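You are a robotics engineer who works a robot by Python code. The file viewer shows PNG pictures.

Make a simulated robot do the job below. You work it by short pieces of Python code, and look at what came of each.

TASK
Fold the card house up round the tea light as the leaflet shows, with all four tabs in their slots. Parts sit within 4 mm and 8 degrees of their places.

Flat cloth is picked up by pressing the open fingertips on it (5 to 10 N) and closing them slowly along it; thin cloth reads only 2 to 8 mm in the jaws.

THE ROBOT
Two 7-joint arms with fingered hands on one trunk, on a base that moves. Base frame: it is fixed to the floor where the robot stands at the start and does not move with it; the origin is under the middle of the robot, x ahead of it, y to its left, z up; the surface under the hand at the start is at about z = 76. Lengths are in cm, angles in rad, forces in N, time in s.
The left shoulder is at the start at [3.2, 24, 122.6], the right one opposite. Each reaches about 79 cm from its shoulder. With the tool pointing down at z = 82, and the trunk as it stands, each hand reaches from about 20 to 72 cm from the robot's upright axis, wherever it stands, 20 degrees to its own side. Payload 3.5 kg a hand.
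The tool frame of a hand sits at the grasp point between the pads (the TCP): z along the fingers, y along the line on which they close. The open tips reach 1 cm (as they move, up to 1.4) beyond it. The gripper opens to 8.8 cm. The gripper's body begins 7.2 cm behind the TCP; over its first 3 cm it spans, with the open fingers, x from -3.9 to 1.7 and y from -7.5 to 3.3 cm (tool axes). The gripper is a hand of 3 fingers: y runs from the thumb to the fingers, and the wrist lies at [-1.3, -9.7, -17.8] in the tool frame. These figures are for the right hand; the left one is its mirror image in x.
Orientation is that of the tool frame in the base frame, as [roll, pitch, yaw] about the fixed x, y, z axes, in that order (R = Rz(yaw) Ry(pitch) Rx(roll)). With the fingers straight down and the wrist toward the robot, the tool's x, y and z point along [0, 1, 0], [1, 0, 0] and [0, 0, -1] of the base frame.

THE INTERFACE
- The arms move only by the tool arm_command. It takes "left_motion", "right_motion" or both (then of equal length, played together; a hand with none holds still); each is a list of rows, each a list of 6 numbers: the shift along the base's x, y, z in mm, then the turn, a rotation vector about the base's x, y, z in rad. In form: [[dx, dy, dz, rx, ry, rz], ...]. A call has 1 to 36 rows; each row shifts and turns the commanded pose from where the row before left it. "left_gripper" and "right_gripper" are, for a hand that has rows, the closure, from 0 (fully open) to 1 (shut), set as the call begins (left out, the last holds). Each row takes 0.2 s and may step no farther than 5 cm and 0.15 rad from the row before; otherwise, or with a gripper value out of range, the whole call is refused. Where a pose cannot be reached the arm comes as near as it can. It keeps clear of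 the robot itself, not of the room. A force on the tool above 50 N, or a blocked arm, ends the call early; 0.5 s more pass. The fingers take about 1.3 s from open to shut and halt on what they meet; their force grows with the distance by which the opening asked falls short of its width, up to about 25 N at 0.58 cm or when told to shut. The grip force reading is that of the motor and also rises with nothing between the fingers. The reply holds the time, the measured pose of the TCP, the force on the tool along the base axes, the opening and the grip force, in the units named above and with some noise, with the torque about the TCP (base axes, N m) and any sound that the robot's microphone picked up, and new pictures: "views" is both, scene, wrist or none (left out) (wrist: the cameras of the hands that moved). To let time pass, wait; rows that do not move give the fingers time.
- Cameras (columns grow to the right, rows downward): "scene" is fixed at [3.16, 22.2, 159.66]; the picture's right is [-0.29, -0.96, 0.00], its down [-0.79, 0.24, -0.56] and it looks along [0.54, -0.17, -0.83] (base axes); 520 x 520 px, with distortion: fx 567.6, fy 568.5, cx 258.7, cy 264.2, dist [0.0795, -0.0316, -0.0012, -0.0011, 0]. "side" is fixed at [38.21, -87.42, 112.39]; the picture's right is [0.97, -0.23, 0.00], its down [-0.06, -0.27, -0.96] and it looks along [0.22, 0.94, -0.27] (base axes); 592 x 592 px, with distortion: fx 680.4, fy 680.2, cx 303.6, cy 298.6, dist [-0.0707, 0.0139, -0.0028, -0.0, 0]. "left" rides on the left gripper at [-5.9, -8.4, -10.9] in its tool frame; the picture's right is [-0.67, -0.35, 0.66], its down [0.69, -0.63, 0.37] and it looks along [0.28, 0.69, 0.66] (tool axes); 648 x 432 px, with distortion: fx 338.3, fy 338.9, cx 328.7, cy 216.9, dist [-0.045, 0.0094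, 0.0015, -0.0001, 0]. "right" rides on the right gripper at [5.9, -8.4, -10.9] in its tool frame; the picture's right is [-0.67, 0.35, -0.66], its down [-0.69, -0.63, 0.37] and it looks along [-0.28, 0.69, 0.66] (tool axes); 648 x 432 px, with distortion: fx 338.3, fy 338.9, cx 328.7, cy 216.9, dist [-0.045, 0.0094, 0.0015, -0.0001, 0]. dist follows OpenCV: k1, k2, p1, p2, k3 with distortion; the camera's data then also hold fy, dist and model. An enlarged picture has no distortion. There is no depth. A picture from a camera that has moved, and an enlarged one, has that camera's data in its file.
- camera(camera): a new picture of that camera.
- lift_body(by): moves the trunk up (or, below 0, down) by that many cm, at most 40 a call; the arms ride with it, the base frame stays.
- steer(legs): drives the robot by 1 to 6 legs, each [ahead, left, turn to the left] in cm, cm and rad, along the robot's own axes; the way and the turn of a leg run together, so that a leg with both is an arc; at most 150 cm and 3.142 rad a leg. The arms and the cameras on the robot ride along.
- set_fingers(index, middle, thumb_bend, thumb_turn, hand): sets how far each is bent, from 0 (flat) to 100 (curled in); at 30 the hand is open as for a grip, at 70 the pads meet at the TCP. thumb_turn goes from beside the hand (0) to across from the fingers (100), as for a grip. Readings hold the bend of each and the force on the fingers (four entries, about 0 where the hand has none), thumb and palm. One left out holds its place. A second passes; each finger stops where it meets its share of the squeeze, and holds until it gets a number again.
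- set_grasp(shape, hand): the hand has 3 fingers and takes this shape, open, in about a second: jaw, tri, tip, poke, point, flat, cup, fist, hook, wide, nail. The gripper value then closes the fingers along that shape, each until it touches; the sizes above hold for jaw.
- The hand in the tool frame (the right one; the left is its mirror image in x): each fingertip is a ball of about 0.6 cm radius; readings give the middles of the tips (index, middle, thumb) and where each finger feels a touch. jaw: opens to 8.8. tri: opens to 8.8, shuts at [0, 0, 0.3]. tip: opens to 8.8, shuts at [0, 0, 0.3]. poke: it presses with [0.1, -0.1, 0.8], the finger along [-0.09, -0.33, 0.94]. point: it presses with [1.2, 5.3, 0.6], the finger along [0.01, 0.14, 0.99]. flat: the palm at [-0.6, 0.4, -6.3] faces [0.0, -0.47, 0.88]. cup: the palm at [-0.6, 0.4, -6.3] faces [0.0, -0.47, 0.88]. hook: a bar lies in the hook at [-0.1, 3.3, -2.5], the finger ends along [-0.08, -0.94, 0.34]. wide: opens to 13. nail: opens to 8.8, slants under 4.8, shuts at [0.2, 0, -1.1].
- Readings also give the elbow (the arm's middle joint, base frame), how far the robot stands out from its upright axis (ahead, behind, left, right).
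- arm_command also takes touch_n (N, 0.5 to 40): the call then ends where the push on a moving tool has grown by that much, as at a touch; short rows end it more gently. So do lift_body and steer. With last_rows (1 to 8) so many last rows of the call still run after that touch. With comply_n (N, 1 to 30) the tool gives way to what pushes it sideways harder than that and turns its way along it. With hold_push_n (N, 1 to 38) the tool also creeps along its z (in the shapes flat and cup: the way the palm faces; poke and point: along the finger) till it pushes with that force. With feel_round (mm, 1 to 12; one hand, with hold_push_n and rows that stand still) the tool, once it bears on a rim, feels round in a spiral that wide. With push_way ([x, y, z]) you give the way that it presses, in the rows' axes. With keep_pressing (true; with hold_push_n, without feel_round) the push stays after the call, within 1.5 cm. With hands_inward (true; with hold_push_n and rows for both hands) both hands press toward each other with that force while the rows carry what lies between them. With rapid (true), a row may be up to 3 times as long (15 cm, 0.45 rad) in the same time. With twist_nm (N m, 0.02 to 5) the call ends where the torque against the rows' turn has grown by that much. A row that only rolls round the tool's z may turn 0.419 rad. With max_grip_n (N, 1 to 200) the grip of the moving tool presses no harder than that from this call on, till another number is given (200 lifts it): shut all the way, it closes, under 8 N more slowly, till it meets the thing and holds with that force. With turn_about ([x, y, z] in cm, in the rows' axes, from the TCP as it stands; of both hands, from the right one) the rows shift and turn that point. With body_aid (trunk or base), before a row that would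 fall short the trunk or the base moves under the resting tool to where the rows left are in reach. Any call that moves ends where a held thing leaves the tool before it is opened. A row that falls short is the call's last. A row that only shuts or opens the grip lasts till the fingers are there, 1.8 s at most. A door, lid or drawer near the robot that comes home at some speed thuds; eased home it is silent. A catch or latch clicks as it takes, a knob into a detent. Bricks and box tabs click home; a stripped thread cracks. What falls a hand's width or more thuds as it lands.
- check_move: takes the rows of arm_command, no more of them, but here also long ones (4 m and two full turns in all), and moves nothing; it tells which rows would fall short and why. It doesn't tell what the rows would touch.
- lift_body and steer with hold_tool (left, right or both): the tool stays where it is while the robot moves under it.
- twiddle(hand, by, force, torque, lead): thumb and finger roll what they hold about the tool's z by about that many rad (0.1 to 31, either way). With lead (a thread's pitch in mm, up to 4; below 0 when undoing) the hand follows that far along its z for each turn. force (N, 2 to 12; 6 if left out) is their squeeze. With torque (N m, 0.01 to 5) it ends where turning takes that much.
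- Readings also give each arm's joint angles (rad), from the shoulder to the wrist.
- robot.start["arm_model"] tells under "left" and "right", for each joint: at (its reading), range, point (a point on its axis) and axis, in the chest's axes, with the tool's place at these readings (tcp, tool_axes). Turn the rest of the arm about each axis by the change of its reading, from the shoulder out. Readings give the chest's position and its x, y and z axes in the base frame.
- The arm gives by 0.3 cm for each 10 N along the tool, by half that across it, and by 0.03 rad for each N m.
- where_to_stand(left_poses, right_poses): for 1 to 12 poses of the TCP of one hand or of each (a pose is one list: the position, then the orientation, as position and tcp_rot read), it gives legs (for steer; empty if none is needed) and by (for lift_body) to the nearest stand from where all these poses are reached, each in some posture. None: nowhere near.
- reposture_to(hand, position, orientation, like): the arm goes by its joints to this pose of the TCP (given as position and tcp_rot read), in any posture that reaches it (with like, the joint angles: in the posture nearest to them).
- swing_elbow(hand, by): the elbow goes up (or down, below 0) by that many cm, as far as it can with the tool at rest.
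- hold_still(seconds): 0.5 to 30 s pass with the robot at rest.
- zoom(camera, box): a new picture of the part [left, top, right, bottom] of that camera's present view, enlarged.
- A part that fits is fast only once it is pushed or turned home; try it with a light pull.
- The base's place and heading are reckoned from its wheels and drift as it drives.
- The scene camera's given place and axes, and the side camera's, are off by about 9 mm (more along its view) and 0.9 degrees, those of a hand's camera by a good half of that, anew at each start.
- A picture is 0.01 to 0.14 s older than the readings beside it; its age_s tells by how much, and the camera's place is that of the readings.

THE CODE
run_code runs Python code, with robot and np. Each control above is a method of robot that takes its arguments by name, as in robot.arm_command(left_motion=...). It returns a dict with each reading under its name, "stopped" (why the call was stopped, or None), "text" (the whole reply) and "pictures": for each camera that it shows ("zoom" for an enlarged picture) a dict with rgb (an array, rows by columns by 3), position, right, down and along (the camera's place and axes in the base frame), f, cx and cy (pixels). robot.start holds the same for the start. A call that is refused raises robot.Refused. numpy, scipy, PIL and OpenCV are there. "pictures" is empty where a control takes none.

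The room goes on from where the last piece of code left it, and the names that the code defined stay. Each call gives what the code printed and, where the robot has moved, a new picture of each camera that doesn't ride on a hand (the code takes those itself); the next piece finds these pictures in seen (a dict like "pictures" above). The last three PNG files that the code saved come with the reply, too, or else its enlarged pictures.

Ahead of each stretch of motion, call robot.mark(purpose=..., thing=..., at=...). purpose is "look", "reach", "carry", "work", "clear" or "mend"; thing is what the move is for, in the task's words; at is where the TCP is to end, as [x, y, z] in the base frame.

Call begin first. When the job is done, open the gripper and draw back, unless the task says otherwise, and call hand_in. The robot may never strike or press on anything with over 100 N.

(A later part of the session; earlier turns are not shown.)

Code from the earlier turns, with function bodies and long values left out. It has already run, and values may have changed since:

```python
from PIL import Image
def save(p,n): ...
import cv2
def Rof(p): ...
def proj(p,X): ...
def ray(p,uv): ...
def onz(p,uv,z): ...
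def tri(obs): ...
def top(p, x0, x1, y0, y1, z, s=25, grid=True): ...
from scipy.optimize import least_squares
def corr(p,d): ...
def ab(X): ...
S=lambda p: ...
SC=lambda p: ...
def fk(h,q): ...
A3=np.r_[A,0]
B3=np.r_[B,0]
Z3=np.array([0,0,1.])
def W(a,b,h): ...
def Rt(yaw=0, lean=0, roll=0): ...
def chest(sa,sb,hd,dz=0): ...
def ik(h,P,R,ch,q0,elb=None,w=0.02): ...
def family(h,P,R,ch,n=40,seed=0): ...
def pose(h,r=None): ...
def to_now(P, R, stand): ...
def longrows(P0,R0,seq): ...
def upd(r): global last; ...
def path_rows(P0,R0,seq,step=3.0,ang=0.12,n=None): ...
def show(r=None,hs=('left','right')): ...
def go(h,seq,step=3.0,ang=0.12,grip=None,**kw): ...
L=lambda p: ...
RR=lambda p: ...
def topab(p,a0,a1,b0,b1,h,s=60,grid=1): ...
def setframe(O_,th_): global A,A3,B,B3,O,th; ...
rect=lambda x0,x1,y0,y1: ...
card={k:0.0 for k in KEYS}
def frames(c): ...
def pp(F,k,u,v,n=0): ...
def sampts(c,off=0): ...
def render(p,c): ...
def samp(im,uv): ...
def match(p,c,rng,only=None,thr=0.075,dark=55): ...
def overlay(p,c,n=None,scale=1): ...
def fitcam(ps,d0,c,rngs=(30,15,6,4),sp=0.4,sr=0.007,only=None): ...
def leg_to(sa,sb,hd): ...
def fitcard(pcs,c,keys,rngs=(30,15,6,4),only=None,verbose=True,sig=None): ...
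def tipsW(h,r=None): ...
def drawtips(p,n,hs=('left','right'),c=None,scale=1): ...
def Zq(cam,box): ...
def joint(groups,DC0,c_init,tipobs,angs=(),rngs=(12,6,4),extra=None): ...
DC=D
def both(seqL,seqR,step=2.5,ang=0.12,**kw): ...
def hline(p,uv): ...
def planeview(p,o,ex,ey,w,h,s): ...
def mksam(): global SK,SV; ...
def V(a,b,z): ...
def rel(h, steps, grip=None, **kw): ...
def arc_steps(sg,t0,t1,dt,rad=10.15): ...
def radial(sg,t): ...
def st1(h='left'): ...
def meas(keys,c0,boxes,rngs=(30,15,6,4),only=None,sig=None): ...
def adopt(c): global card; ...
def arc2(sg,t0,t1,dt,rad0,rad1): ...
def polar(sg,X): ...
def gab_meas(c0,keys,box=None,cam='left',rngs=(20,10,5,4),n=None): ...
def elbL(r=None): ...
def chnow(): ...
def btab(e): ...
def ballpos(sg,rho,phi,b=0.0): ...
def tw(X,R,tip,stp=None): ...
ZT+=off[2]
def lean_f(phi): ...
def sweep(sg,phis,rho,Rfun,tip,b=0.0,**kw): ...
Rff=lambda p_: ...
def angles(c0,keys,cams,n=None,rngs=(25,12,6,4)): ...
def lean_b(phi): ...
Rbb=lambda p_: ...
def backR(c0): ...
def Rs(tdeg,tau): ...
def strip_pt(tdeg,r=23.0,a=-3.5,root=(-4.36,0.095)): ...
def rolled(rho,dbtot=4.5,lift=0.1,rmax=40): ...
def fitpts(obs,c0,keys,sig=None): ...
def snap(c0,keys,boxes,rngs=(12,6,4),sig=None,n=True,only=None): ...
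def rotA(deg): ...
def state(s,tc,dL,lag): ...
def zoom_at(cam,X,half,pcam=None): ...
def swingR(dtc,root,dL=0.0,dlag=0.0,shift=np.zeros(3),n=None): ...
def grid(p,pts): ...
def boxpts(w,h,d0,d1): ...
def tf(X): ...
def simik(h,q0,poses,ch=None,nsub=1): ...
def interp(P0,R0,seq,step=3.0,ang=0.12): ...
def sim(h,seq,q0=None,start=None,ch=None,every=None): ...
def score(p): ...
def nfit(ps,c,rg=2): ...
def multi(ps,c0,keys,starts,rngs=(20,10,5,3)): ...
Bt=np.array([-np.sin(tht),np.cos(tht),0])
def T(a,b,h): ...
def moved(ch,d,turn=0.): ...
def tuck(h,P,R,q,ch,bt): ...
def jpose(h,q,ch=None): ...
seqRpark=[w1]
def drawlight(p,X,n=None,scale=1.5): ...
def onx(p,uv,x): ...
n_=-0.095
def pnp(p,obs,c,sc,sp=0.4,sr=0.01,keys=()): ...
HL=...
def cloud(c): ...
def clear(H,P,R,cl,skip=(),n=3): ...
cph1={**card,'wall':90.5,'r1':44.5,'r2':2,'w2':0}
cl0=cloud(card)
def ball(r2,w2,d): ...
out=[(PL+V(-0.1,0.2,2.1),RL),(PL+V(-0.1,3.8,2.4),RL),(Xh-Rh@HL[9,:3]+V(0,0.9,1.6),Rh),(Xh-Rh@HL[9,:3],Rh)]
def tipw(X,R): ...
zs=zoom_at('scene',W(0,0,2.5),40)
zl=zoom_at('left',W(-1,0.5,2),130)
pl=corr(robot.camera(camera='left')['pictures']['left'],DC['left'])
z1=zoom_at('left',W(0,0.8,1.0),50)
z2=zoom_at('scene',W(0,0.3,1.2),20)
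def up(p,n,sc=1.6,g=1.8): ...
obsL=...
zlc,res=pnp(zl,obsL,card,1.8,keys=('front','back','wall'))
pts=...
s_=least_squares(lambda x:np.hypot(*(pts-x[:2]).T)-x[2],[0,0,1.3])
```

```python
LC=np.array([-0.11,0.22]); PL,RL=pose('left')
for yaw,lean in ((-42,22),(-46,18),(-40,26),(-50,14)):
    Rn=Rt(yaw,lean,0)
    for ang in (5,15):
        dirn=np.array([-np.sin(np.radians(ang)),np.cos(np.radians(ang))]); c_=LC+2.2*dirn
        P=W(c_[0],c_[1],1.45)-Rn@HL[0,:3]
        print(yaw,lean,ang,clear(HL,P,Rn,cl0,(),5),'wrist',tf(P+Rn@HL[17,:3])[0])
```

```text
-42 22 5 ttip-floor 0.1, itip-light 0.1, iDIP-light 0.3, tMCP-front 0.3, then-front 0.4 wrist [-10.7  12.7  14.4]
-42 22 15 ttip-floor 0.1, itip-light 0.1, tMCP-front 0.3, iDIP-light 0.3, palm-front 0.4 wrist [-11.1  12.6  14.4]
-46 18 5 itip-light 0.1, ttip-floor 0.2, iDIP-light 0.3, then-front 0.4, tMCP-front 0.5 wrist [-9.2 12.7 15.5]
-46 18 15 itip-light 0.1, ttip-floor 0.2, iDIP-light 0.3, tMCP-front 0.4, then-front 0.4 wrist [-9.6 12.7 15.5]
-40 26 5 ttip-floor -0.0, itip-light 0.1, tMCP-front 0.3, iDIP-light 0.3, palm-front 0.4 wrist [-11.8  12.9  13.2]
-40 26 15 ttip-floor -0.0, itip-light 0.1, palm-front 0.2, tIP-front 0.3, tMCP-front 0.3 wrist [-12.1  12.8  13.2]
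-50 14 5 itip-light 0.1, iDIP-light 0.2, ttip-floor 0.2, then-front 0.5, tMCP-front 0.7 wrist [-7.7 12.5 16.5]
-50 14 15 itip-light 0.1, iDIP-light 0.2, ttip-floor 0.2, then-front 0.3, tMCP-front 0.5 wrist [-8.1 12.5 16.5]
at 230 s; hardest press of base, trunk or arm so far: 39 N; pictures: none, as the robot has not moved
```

```python
Rn=Rt(-46,18,0); dirn=np.array([-np.sin(np.radians(10)),np.cos(np.radians(10))]); c_=LC+2.62*dirn
Pn=W(c_[0],c_[1],1.62)-Rn@HL[0,:3]
Rf=Rt(68,40,0)
mid=[(P+(-8.6)*Bt+Z3*dz,R,4.5) for (P,R,_),dz in zip([seqRpark[i] for i in (5,3)],(4,4))]
seqR=mid+[(W(-0.8,-10.8,10.8),Rf,4.5)]
rr=path_rows(*pose('right'),seqR,4.5,0.14)
rl=path_rows(PL,RL,[(W(-0.2,4.1,3.6),Rn,0.2)],n=None)
rl=path_rows(PL,RL,[(W(-0.2,4.1,3.7),Rn)],n=6)+path_rows(W(-0.2,4.1,3.7),Rn,[(Pn+V(0,0.6,0.3),Rn)],n=4)+path_rows(Pn+V(0,0.6,0.3),Rn,[(Pn,Rn)],n=2)
rl+=[[0.]*6]*(len(rr)-len(rl)); print(len(rl),len(rr))
t_=robot.check_move(left_motion=rl,right_motion=rr)['text']; print(t_[:200]); assert 'every row' in t_
sim('left',[(Pn,Rn)])
robot.mark(purpose='reach',thing='tea light and first roof half',at=[float(v) for v in Pn])
r=upd(robot.arm_command(left_motion=rl,right_motion=rr,left_gripper=1.0,max_grip_n=10)); show(); print(elbL(),r['left_fingertips'])
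z2b=zoom_at('scene',W(0,0.3,1.2),20); z3=zoom_at('scene',W(0,1.5,1.5),32); z1=zoom_at('left',W(0,1.5,1.5),70)
up(z2b,'b.png',1.5); up(z3,'c.png',1.5); up(z1,'a.png')
```

```text
13 13
every row is in reach
left fingertips at the last pose, as now bent (base frame): [[55.3, 29.2, 78.2], [52.2, 32.1, 81.3], [50.8, 32.2, 76.5]]
right fingertips at the last pose, as now bent (base fram
  tcp [-1.   3.3  1.7] q [ 0.07  0.47  0.16  1.41  1.74 -1.3  -0.94] elbow_t [-37.    6.3  20.1] wrist_t [-9.4 13.1 15.6] err 0.0
t 233.9 stopped: None []
  left tcp [-0.96  3.46  1.7 ] F(a,b,z) [-0.8  0.6  0. ] open 0.01 ff [0.1, 0.0, 0.1, 0.1, 0.1, 0.0] elbow [-37.87   6.93  95.88] q [ 0.06  0.47  0.16  1.43  1.74 -1.29 -0.93]
    tips [[-1.0, 3.17, 1.44], [-1.65, 5.21, 6.29], [-1.18, 3.91, 1.41]] bend [71.0, 100.0, 70.0, 100.0]
  right tcp [ -0.99 -10.83  10.82] F(a,b,z) [ 0.2  0.5 -0.1] open 0.0 ff [0.0, 0.1, 0.0, 0.0, 0.0, 0.0] elbow [-18.36 -54.98  99.41] q [ 0.72  0.18 -1.13  1.36 -2.78  0.15 -2.9 ]
    tips [[-1.53, -10.48, 10.63], [0.06, -10.87, 10.71], [-0.86, -10.83, 10.7]] bend [71.0, 71.0, 70.0, 100.0]
6.4 [[-0.23, 0.09, 0.3], [0.72, -0.24, -4.9], [0.15, -0.55, 0.13]]
at 234 s; hardest press of base, trunk or arm so far: 39 N; pictures: scene, side, b.png, c.png, a.png
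```

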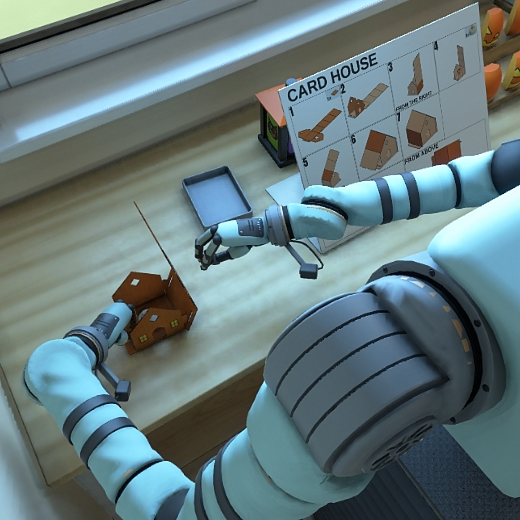

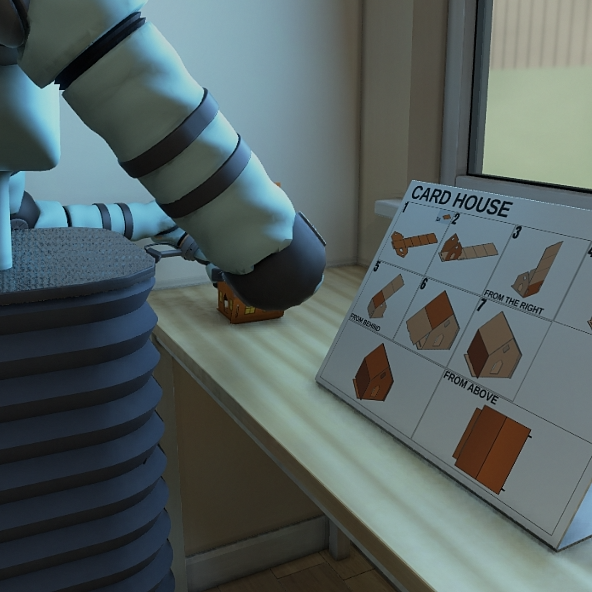

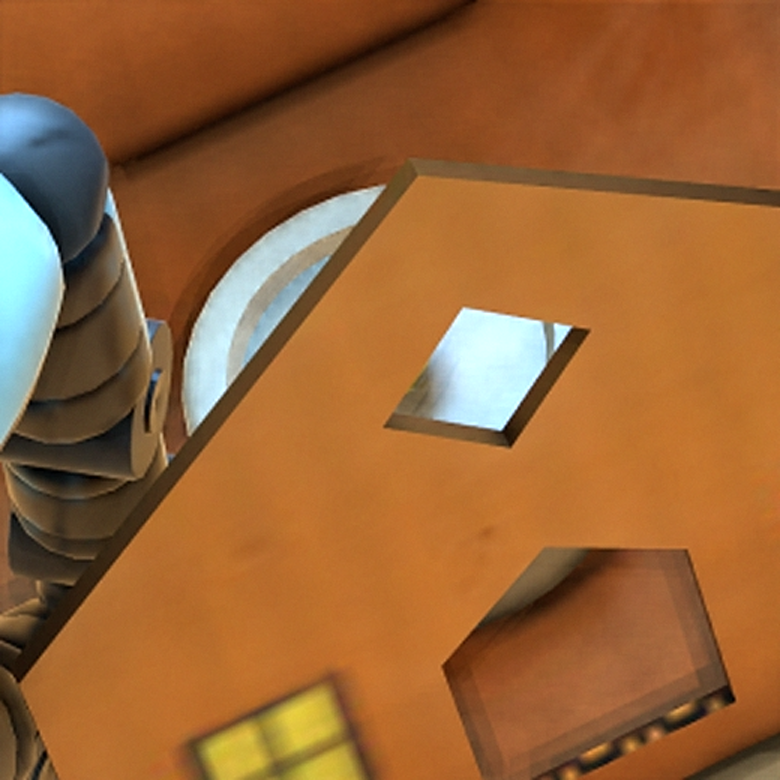

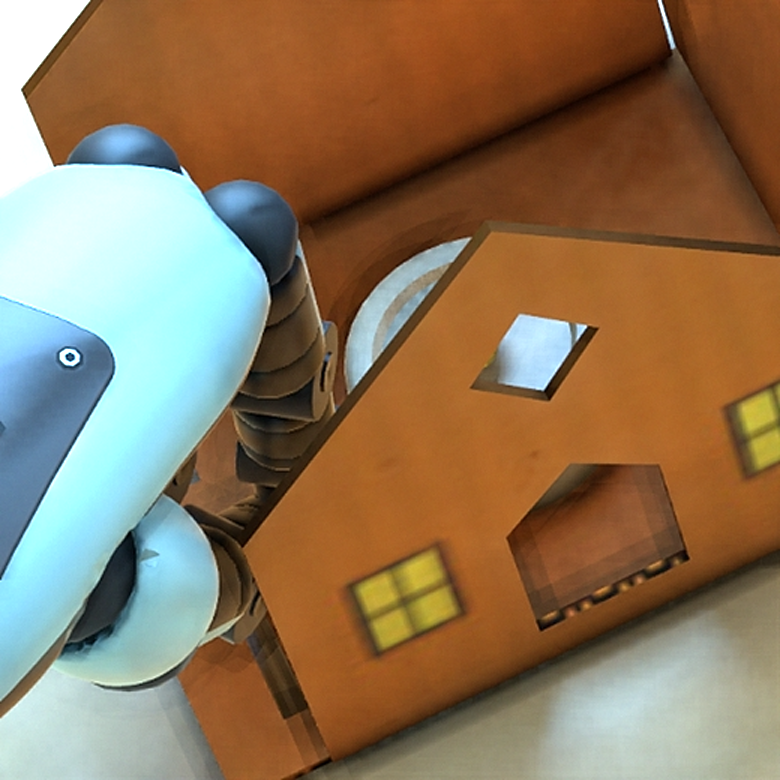

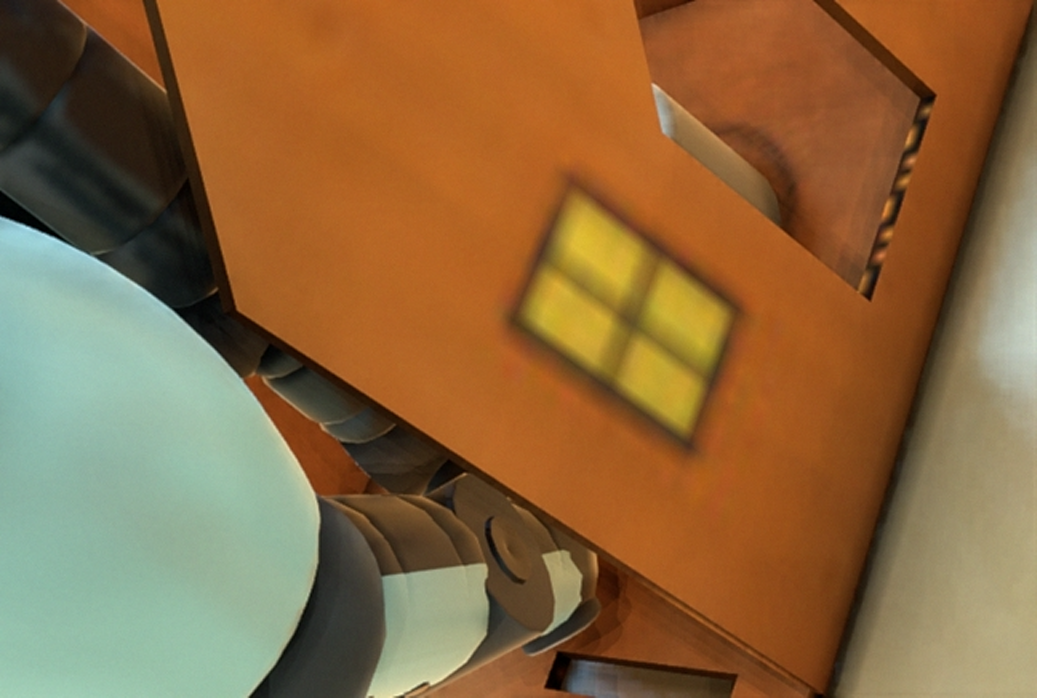

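```python
def lightpos(p):
    sc,br=score(p); pts=[]
    t=np.radians(np.arange(0,80,4.)); C0=W(LC[0],LC[1],2.0)
    for x in t:
        d=A3*np.cos(x)+B3*np.sin(x); rs=np.arange(1.3,2.3,0.005); uv=proj(p,C0+np.outer(rs,d)); v=samp(sc,uv)
        i=np.where((v[:-1]<0.1)&(v[1:]>=0.1))[0]
        if len(i) and v[max(0,i[0]-20)]<0.05: pts.append((x,rs[i[0]]))
    return dict((round(float(a),3),b) for a,b in pts)
ref=lightpos(z2)
def lightshift(p):
    cur=lightpos(p); ks=[k for k in ref if k in cur]; M=np.array([[np.cos(k),np.sin(k)] for k in ks]); d=np.array([cur[k]-ref[k] for k in ks])
    s_=np.linalg.lstsq(M,d,rcond=None)[0]; print('n',len(ks),'shift',np.round(s_,2),'now',np.round(LC+s_,2),'res',round(float(np.std(M@s_-d)),3)); return s_
lightshift(z2b)
robot.mark(purpose='mend',thing='tea light',at=[float(v) for v in pose('left')[0]+V(0.3,-0.85,0)])
r=rel('left',[(0.26,-0.68,0,4)]); show(hs=('left',))
z2b=zoom_at('scene',W(0,0.3,1.2),20); lightshift(z2b); up(z2b,'b.png',1.5)
```

```text
n 20 shift [ 0. -0.] now [-0.11  0.22] res 0.003
t 235.6 stopped: None []
  left tcp [-0.61  2.68  1.87] F(a,b,z) [-0.1  0.1 -0.3] open 0.01 ff [0.0, 0.1, 0.0, 0.1, 0.1, 0.0] elbow [-38.01   6.95  96.  ] q [ 0.06  0.46  0.15  1.44  1.72 -1.28 -0.92]
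    tips [[-0.65, 2.39, 1.61], [-1.3, 4.43, 6.46], [-0.83, 3.13, 1.58]] bend [71.0, 100.0, 70.0, 100.0]
n 19 shift [ 0.06 -0.4 ] now [-0.05 -0.18] res 0.03
at 236 s; hardest press of base, trunk or arm so far: 39 N; pictures: scene, side, b.png
```

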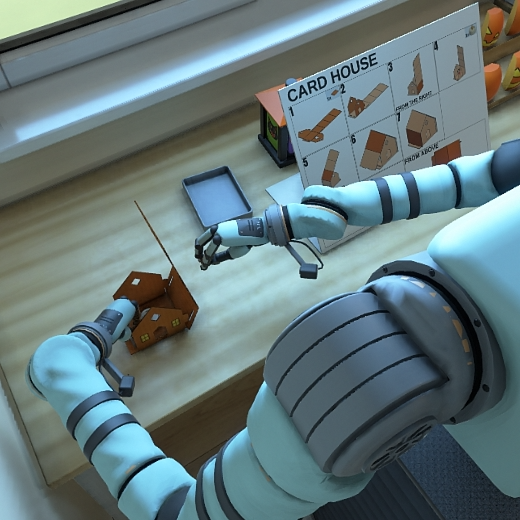

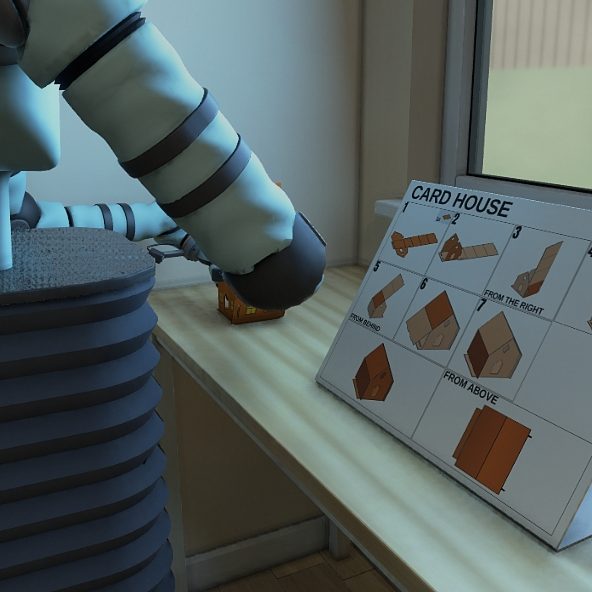

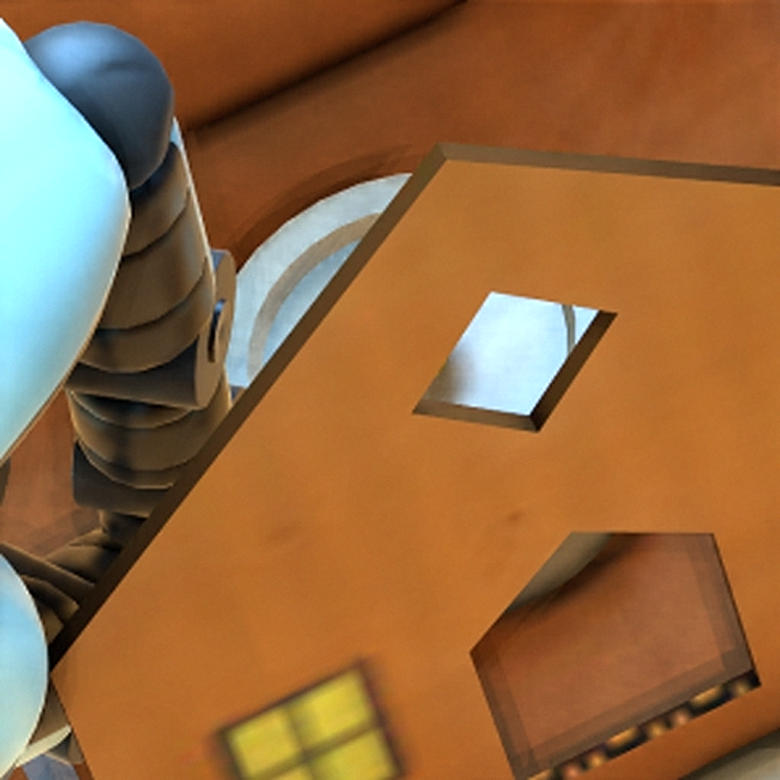

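```python
F=frames(card)
pb=zoom_at('scene',pp(F,'floor',0.,-1.,5.),60); pb2=zoom_at('scene',pp(F,'floor',0.,-3.,10.),85); pr=corr(robot.camera(camera='right')['pictures']['right'],DC['right'])
c1=fitcard([pb,pb2],{**card,'db':-0.3},['da','db','yaw','wall','r1','back'],rngs=(8,5,3))
overlay(pb,c1,'a.png',1.5); overlay(pr,c1,'c.png',1.5)
def lightrel(p,c,uvs,sc=1.5):
    Fk=frames(c); o,a,b,z=Fk['floor']; pts=np.array([[(X-o)@a,(X-o)@b] for X in [np.ravel(onz(p,np.array(u)/sc,ZT+0.31+1.68)) for u in uvs]])
    s_=least_squares(lambda x:np.hypot(*(pts-x[:2]).T)-1.40,[0,0]); print('light on floor',np.round(s_.x,2),np.round(s_.fun,2)); return s_.x
lightrel(z2b,c1,[(248,355),(260,297),(300,248),(345,224),(378,215),(576,325),(573,308)])
up(z2b,'b.png',1.5); drawlight({**z2b,'rgb':np.clip(overlay(z2b,c1)*1.7,0,255)},pp(frames(c1),'floor',0.,0.,0.095),'b.png',1.5);
```

```text
n [378, 614] med 0.32 {'da': 0.06, 'db': -0.18, 'yaw': 0.2, 'wall': 65.84, 'r1': 33.96, 'back': 91.9}
light on floor [-0.14  0.2 ] [-0.02  0.03  0.04 -0.01 -0.04  0.02  0.01]
at 236 s; hardest press of base, trunk or arm so far: 39 N; pictures: a.png, c.png, b.png
```

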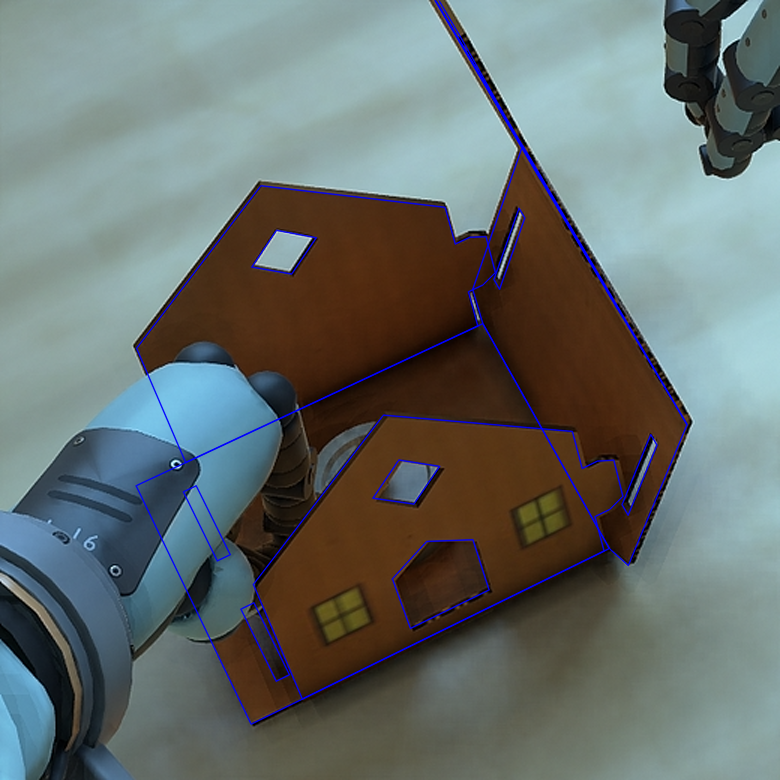

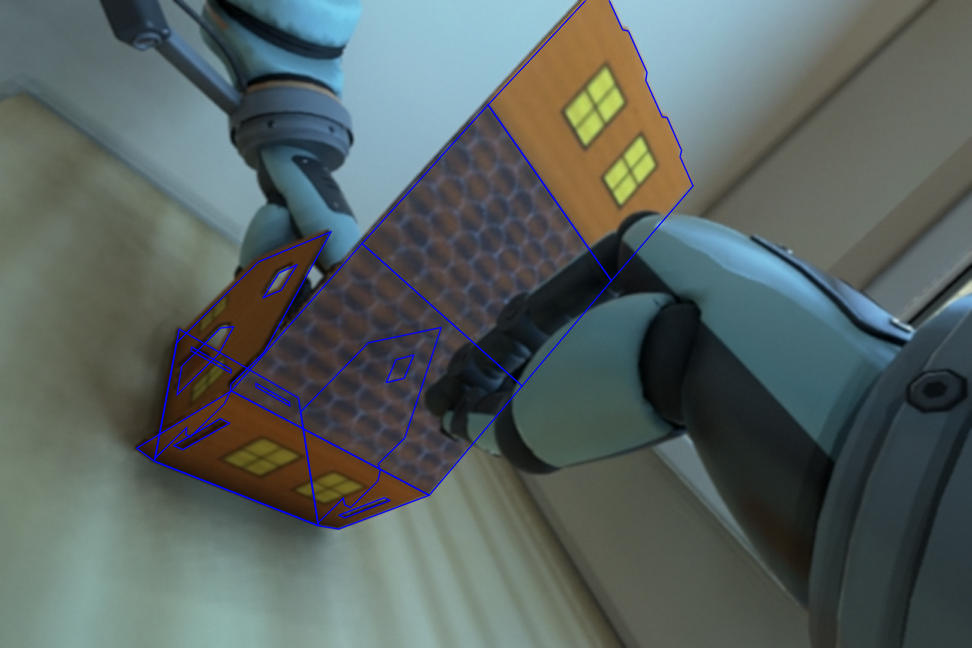

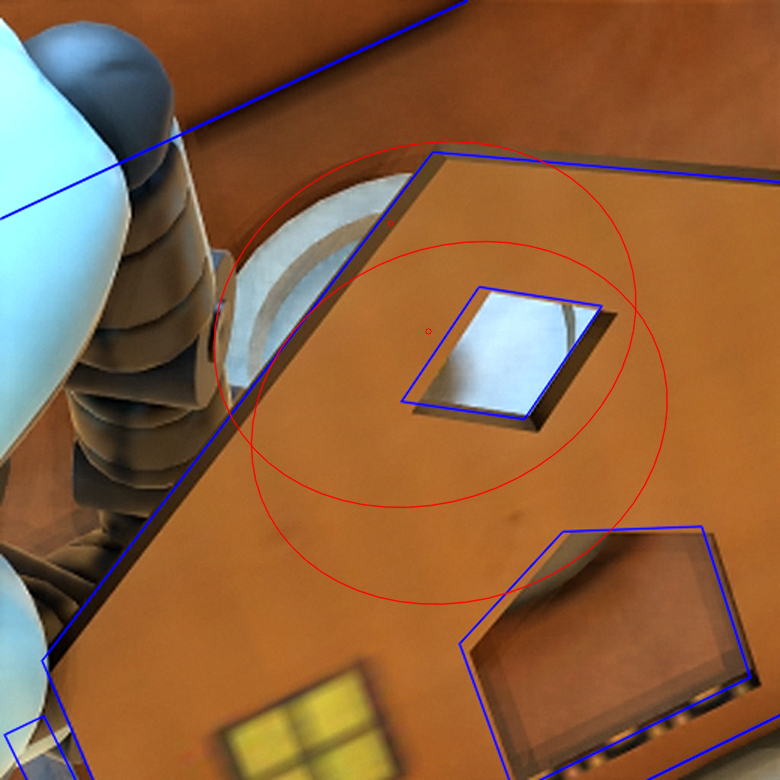

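```python
PL,RL=pose('left'); print(clear(HL,PL,RL,cloud({**cph1,'db':-0.2}),('itip','ttip','iDIP'),6))
robot.mark(purpose='work',thing='slotted wall of the card house',at=[float(v) for v in W(0.15,-2.5,9.6)])
r=go('right',[(W(0.1,-7.8,10.25),Rf,1.6),(W(0.15,-5.2,10.0),Rf,0.65)]); show(hs=('right',))
def look(c0,starts=None,keys=('da','db','yaw','wall','r1','r2','w2','back'),rngs=(20,10,5,3)):
    global pb,pb2,pr,pl
    Fk=frames(c0); pb=zoom_at('scene',pp(Fk,'floor',0.,0.,5.),60); pb2=zoom_at('scene',pp(Fk,'floor',0.,1.,10.),90)
    pr=corr(robot.camera(camera='right')['pictures']['right'],DC['right']); pl=corr(robot.camera(camera='left')['pictures']['left'],DC['left'])
    c=multi([pb,pb2,pr],c0,list(keys),starts or [{}],rngs)
    overlay(pb,c,'a.png',1.5); overlay(pr,c,'b.png',1.5); overlay(pl,c,'c.png',1.5); return c
c2=look(c1,[dict(wall=79,r1=35),dict(wall=72,r1=47)])
```

```text
then-front 0.4, tMCP-front 0.5, palm-r2 1.1, tIP-front 1.1, iPIP-light 1.3, palm2-r2 1.5
t 238.2 stopped: None []
  right tcp [ 0.22 -5.24 10.04] F(a,b,z) [-0.6 -0.4 -0.3] open 0.0 ff [0.1, 0.0, 0.1, 0.0, 0.1, 0.0] elbow [-17.36 -48.37 100.99] q [ 0.82 -0.01 -1.15  1.06 -2.74  0.04 -2.87]
    tips [[-0.32, -4.89, 9.85], [1.27, -5.28, 9.93], [0.35, -5.24, 9.92]] bend [71.0, 71.0, 70.0, 100.0]
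450 {'da': 0.18, 'db': -0.05, 'yaw': 0.91, 'wall': 79.76, 'r1': 26.83, 'r2': 15.9, 'w2': -9.11, 'back': 92.36}
434 {'da': 0.18, 'db': -0.04, 'yaw': 0.93, 'wall': 79.62, 'r1': 42.66, 'r2': -15.24, 'w2': 6.14, 'back': 92.42}
at 238 s; hardest press of base, trunk or arm so far: 39 N; pictures: scene, side, a.png, b.png, c.png
```

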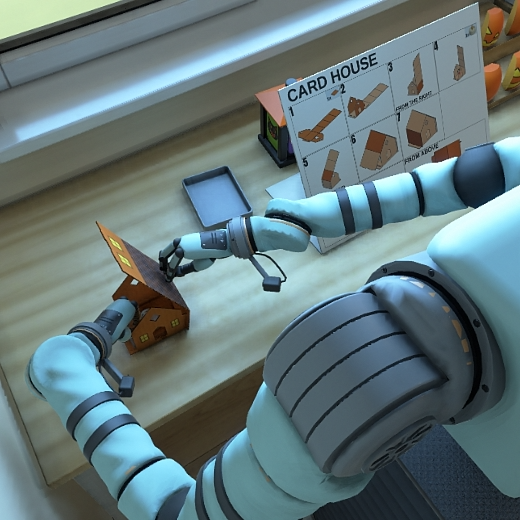

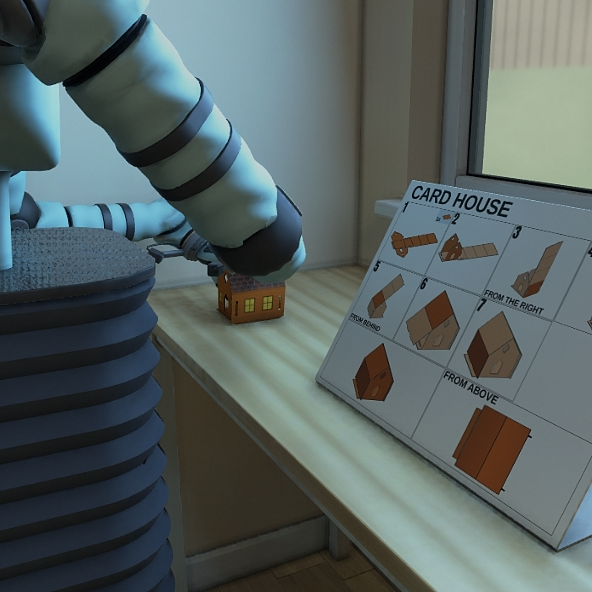

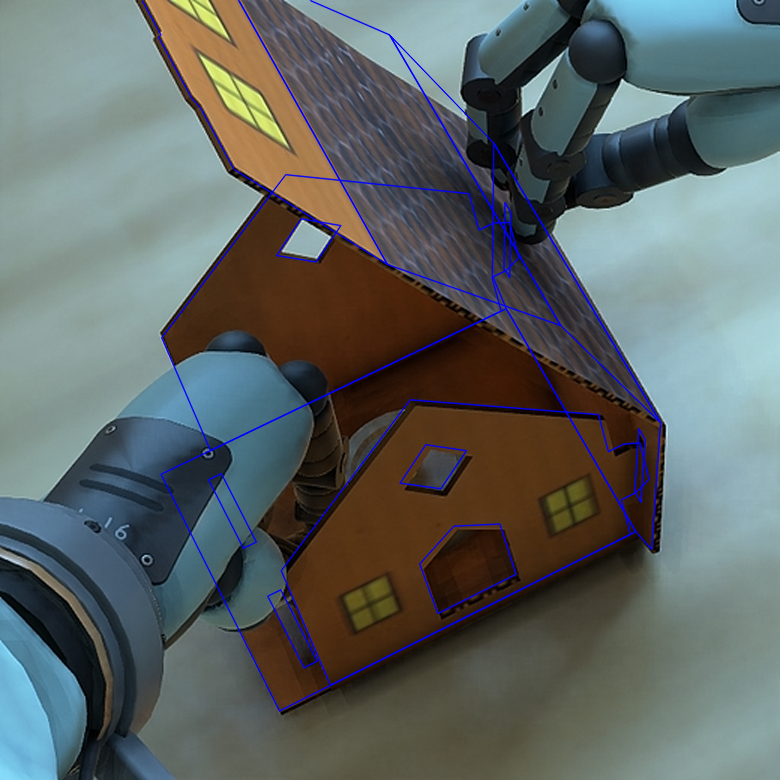

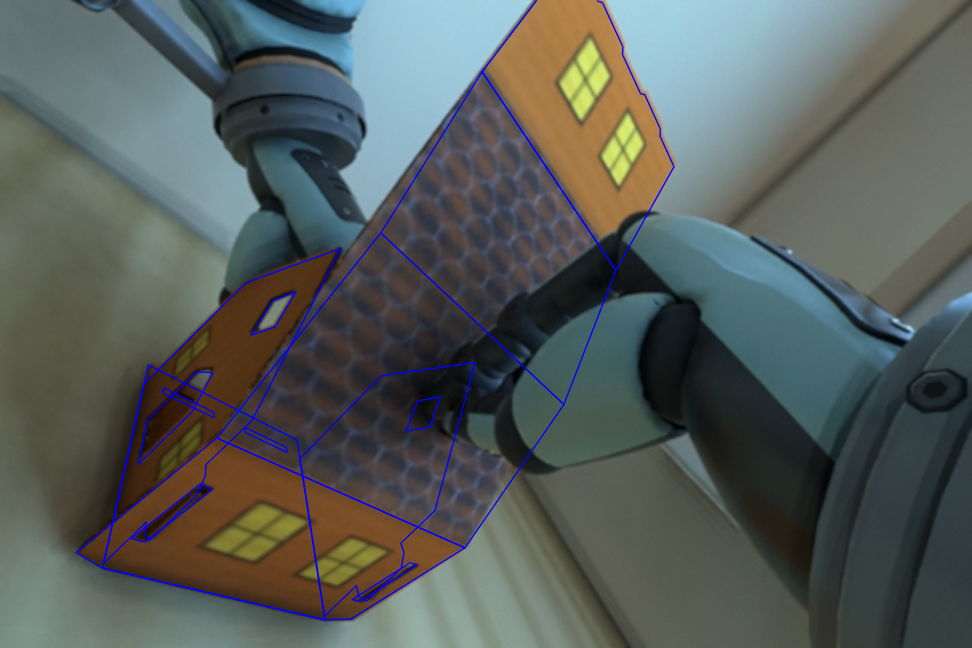

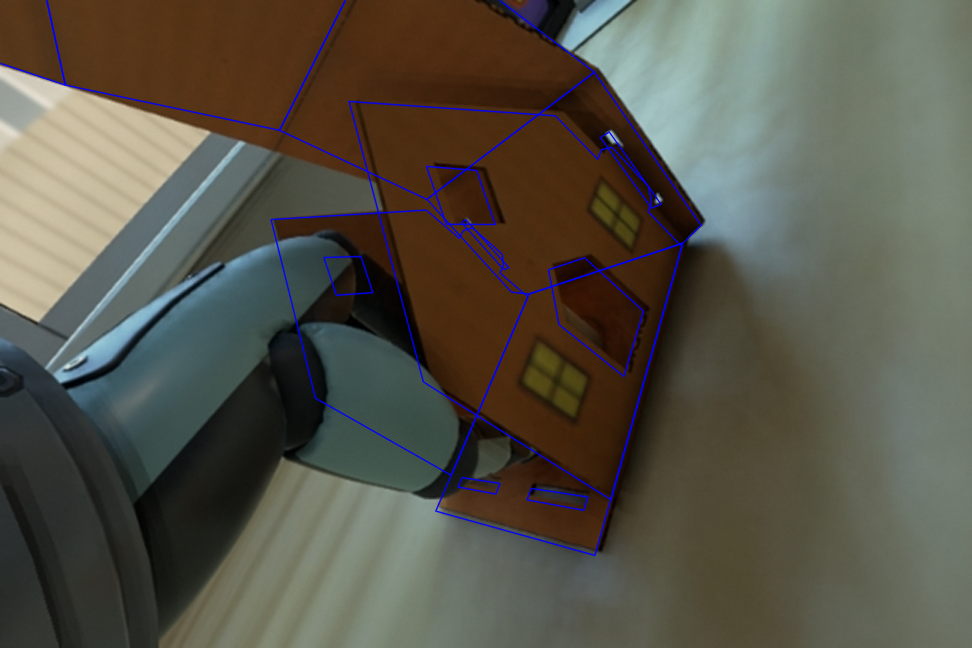

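```python
c2={**c2,'r1':35,'r2':0,'w2':0}
pa2=zoom_at('side',pp(frames(c2),'floor',0.,-4.36,3.),40)
c2=fitcard([pb,pb2,pr,pa2],c2,['da','db','yaw','wall','r1','back'],rngs=(8,5,3))
save(pa2,'a.png'); z2b=zoom_at('scene',W(0,0.3,1.2),20); drawlight({**z2b,'rgb':np.clip(overlay(z2b,c2)*2,0,255)},pp(frames(c2),'floor',0.,0.,0.095),'b.png',1.5)
z1=zoom_at('left',W(-0.5,-0.8,1.0),45); up(z1,'c.png',1.5,2.2)
```

```text
n [122, 171, 189, 59] med 0.83 {'da': 0.15, 'db': -0.02, 'yaw': 1.37, 'wall': 79.25, 'r1': 34.96, 'back': 92.29}
at 238 s; hardest press of base, trunk or arm so far: 39 N; pictures: a.png, b.png, c.png
```

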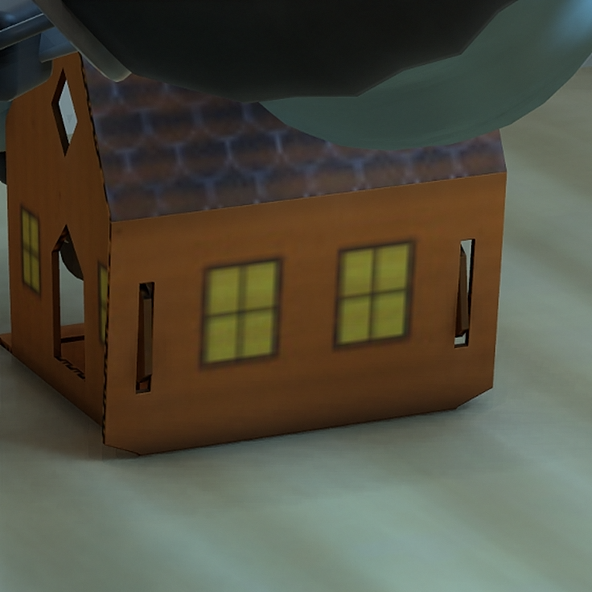

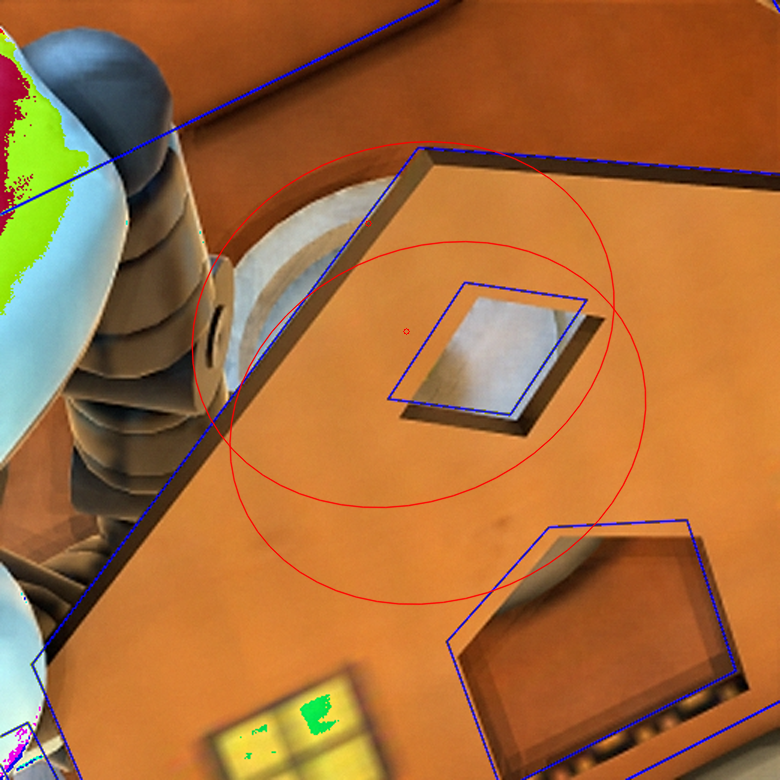

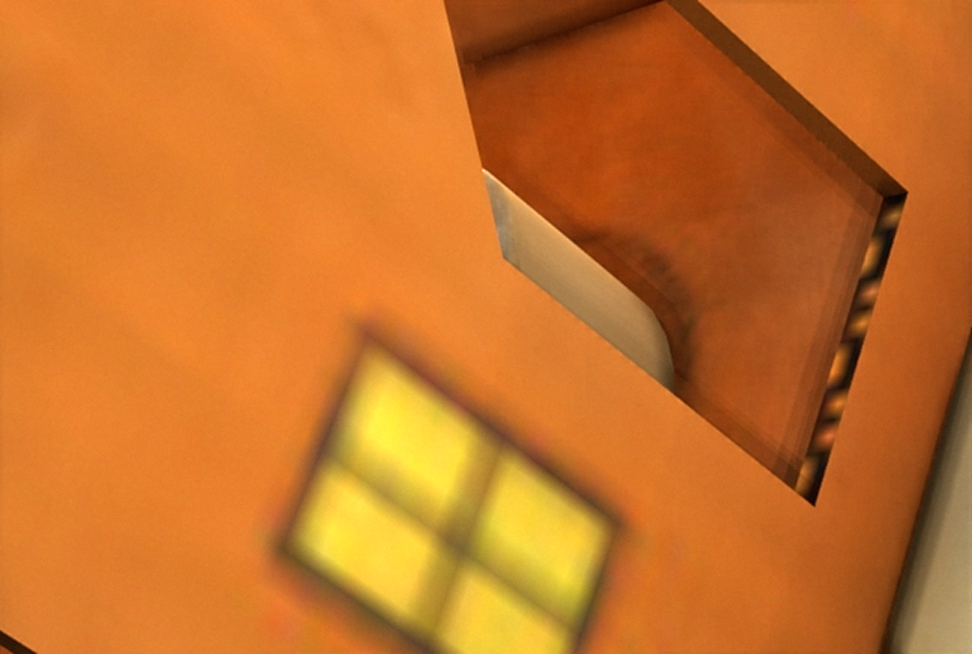

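```python
robot.mark(purpose='work',thing='first roof half of the card house',at=[float(v) for v in W(0.15,-2.4,9.55)])
r=go('right',[(W(0.15,-3.3,9.92),Rf,0.5),(W(0.15,-2.7,9.85),Rf,0.35)]); show(hs=('right',))
r=rel('right',[(0,0.6,-0.75,7)],touch_n=2.5); show()
c3=look({**c2,'db':-0.1,'da':0.05,'yaw':0.4},[dict(wall=90,r1=44,r2=2)],keys=('da','db','yaw','wall','r1','r2','w2'),rngs=(10,5,3))
pa2=zoom_at('side',pp(frames(c2),'floor',0.,-4.36,3.),40); save(pa2,'b.png')
```

```text
t 239.7 stopped: None []
  right tcp [ 0.2  -2.73  9.77] F(a,b,z) [ 0.9 -0.   0.1] open 0.0 ff [0.1, 0.0, 0.0, 0.0, 0.0, 0.0] elbow [-17.84 -45.62 101.68] q [ 0.84 -0.11 -1.13  0.94 -2.75  0.02 -2.88]
    tips [[-0.34, -2.39, 9.58], [1.25, -2.78, 9.66], [0.33, -2.74, 9.65]] bend [71.0, 71.0, 70.0, 100.0]
t 241.2 stopped: stopped in row 5 (right hand): the force on the tool changed by as much as was asked; the commanded pose now lies on the row's line, as far along as the tool got []
  left tcp [-0.7   2.64  1.92] F(a,b,z) [-0.1 -0.2 -0.2] open 0.01 ff [0.0, 0.1, 0.0, 0.0, 0.3, 0.0] elbow [-37.66   6.68  95.72] q [ 0.06  0.46  0.15  1.44  1.72 -1.28 -0.92]
    tips [[-0.74, 2.35, 1.66], [-1.39, 4.39, 6.51], [-0.93, 3.09, 1.63]] bend [71.0, 100.0, 70.0, 100.0]
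  right tcp [ 0.15 -2.66  9.58] F(a,b,z) [ 0.2 -0.5  0.1] open 0.0 ff [0.1, 0.0, 0.0, 0.0, 0.0, 0.0] elbow [-17.84 -45.3  101.47] q [ 0.84 -0.12 -1.14  0.92 -2.75  0.   -2.88]
    tips [[-0.39, -2.31, 9.39], [1.2, -2.71, 9.47], [0.28, -2.66, 9.46]] bend [71.0, 71.0, 70.0, 100.0]
337 {'da': 0.11, 'db': 0.38, 'yaw': 5.04, 'wall': 90.65, 'r1': 45.32, 'r2': -3.47, 'w2': 0.53}
at 241 s; hardest press of base, trunk or arm so far: 39 N; pictures: scene, side, a.png, c.png, b.png
```

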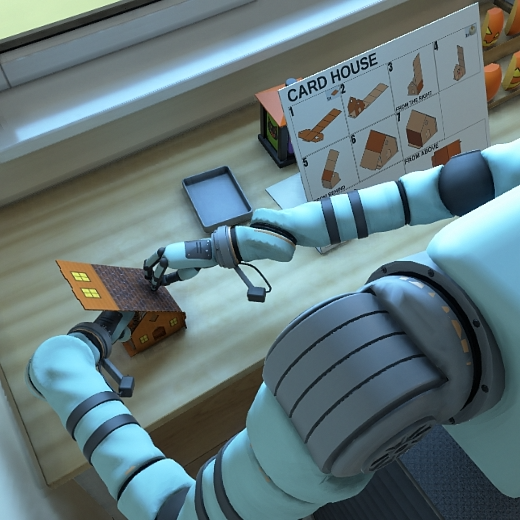

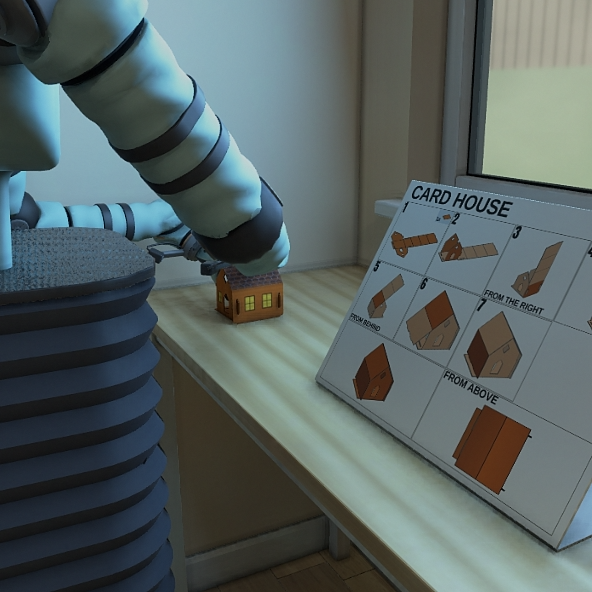

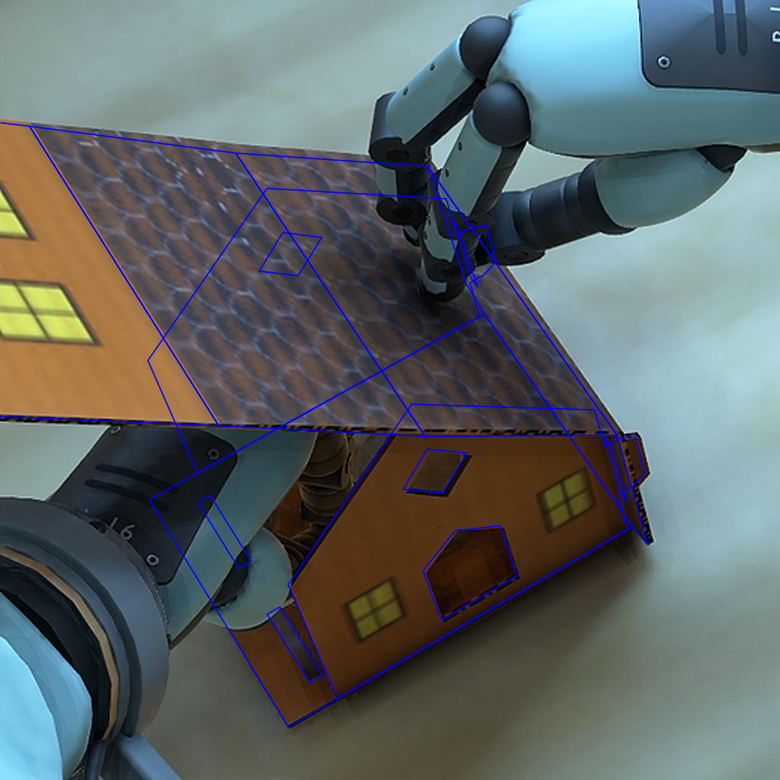

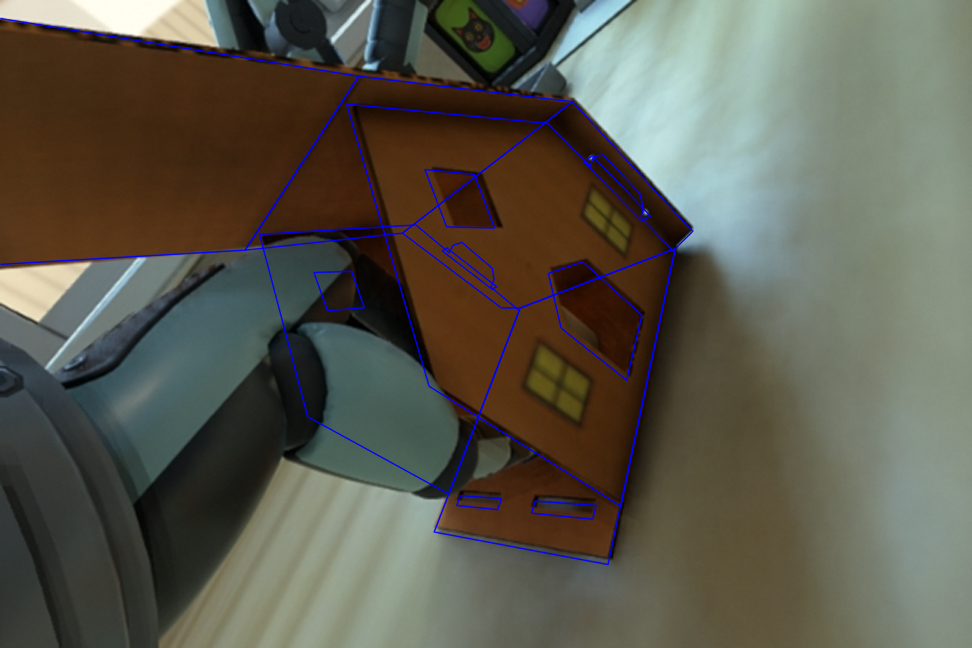

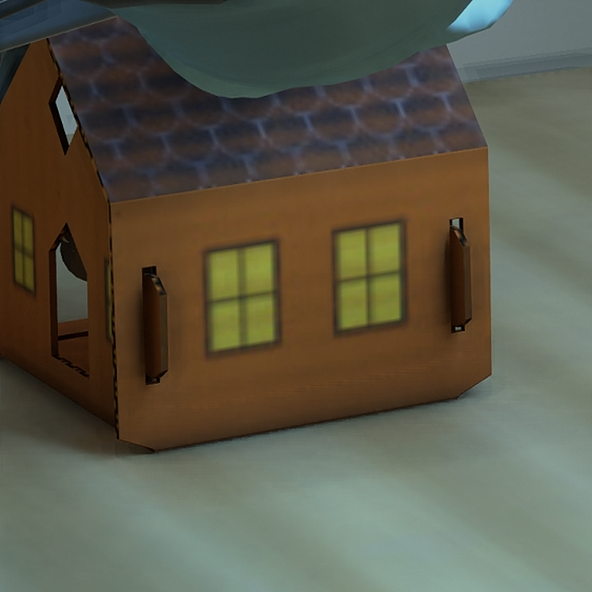

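```python
F3=frames(c3)
z1=zoom_at('left',pp(F3,'floor',-0.5,-0.8,1.0),45); up(z1,'a.png',1.5,3.0)
z2b=zoom_at('scene',pp(F3,'floor',0.,0.3,1.0),20); up(z2b,'b.png',1.5,2.2)
z3=zoom_at('right',pp(F3,'front',3.,0.,0.),50); up(z3,'c.png',1.5,2.2)
```

```text
at 241 s; hardest press of base, trunk or arm so far: 39 N; pictures: a.png, b.png, c.png
```

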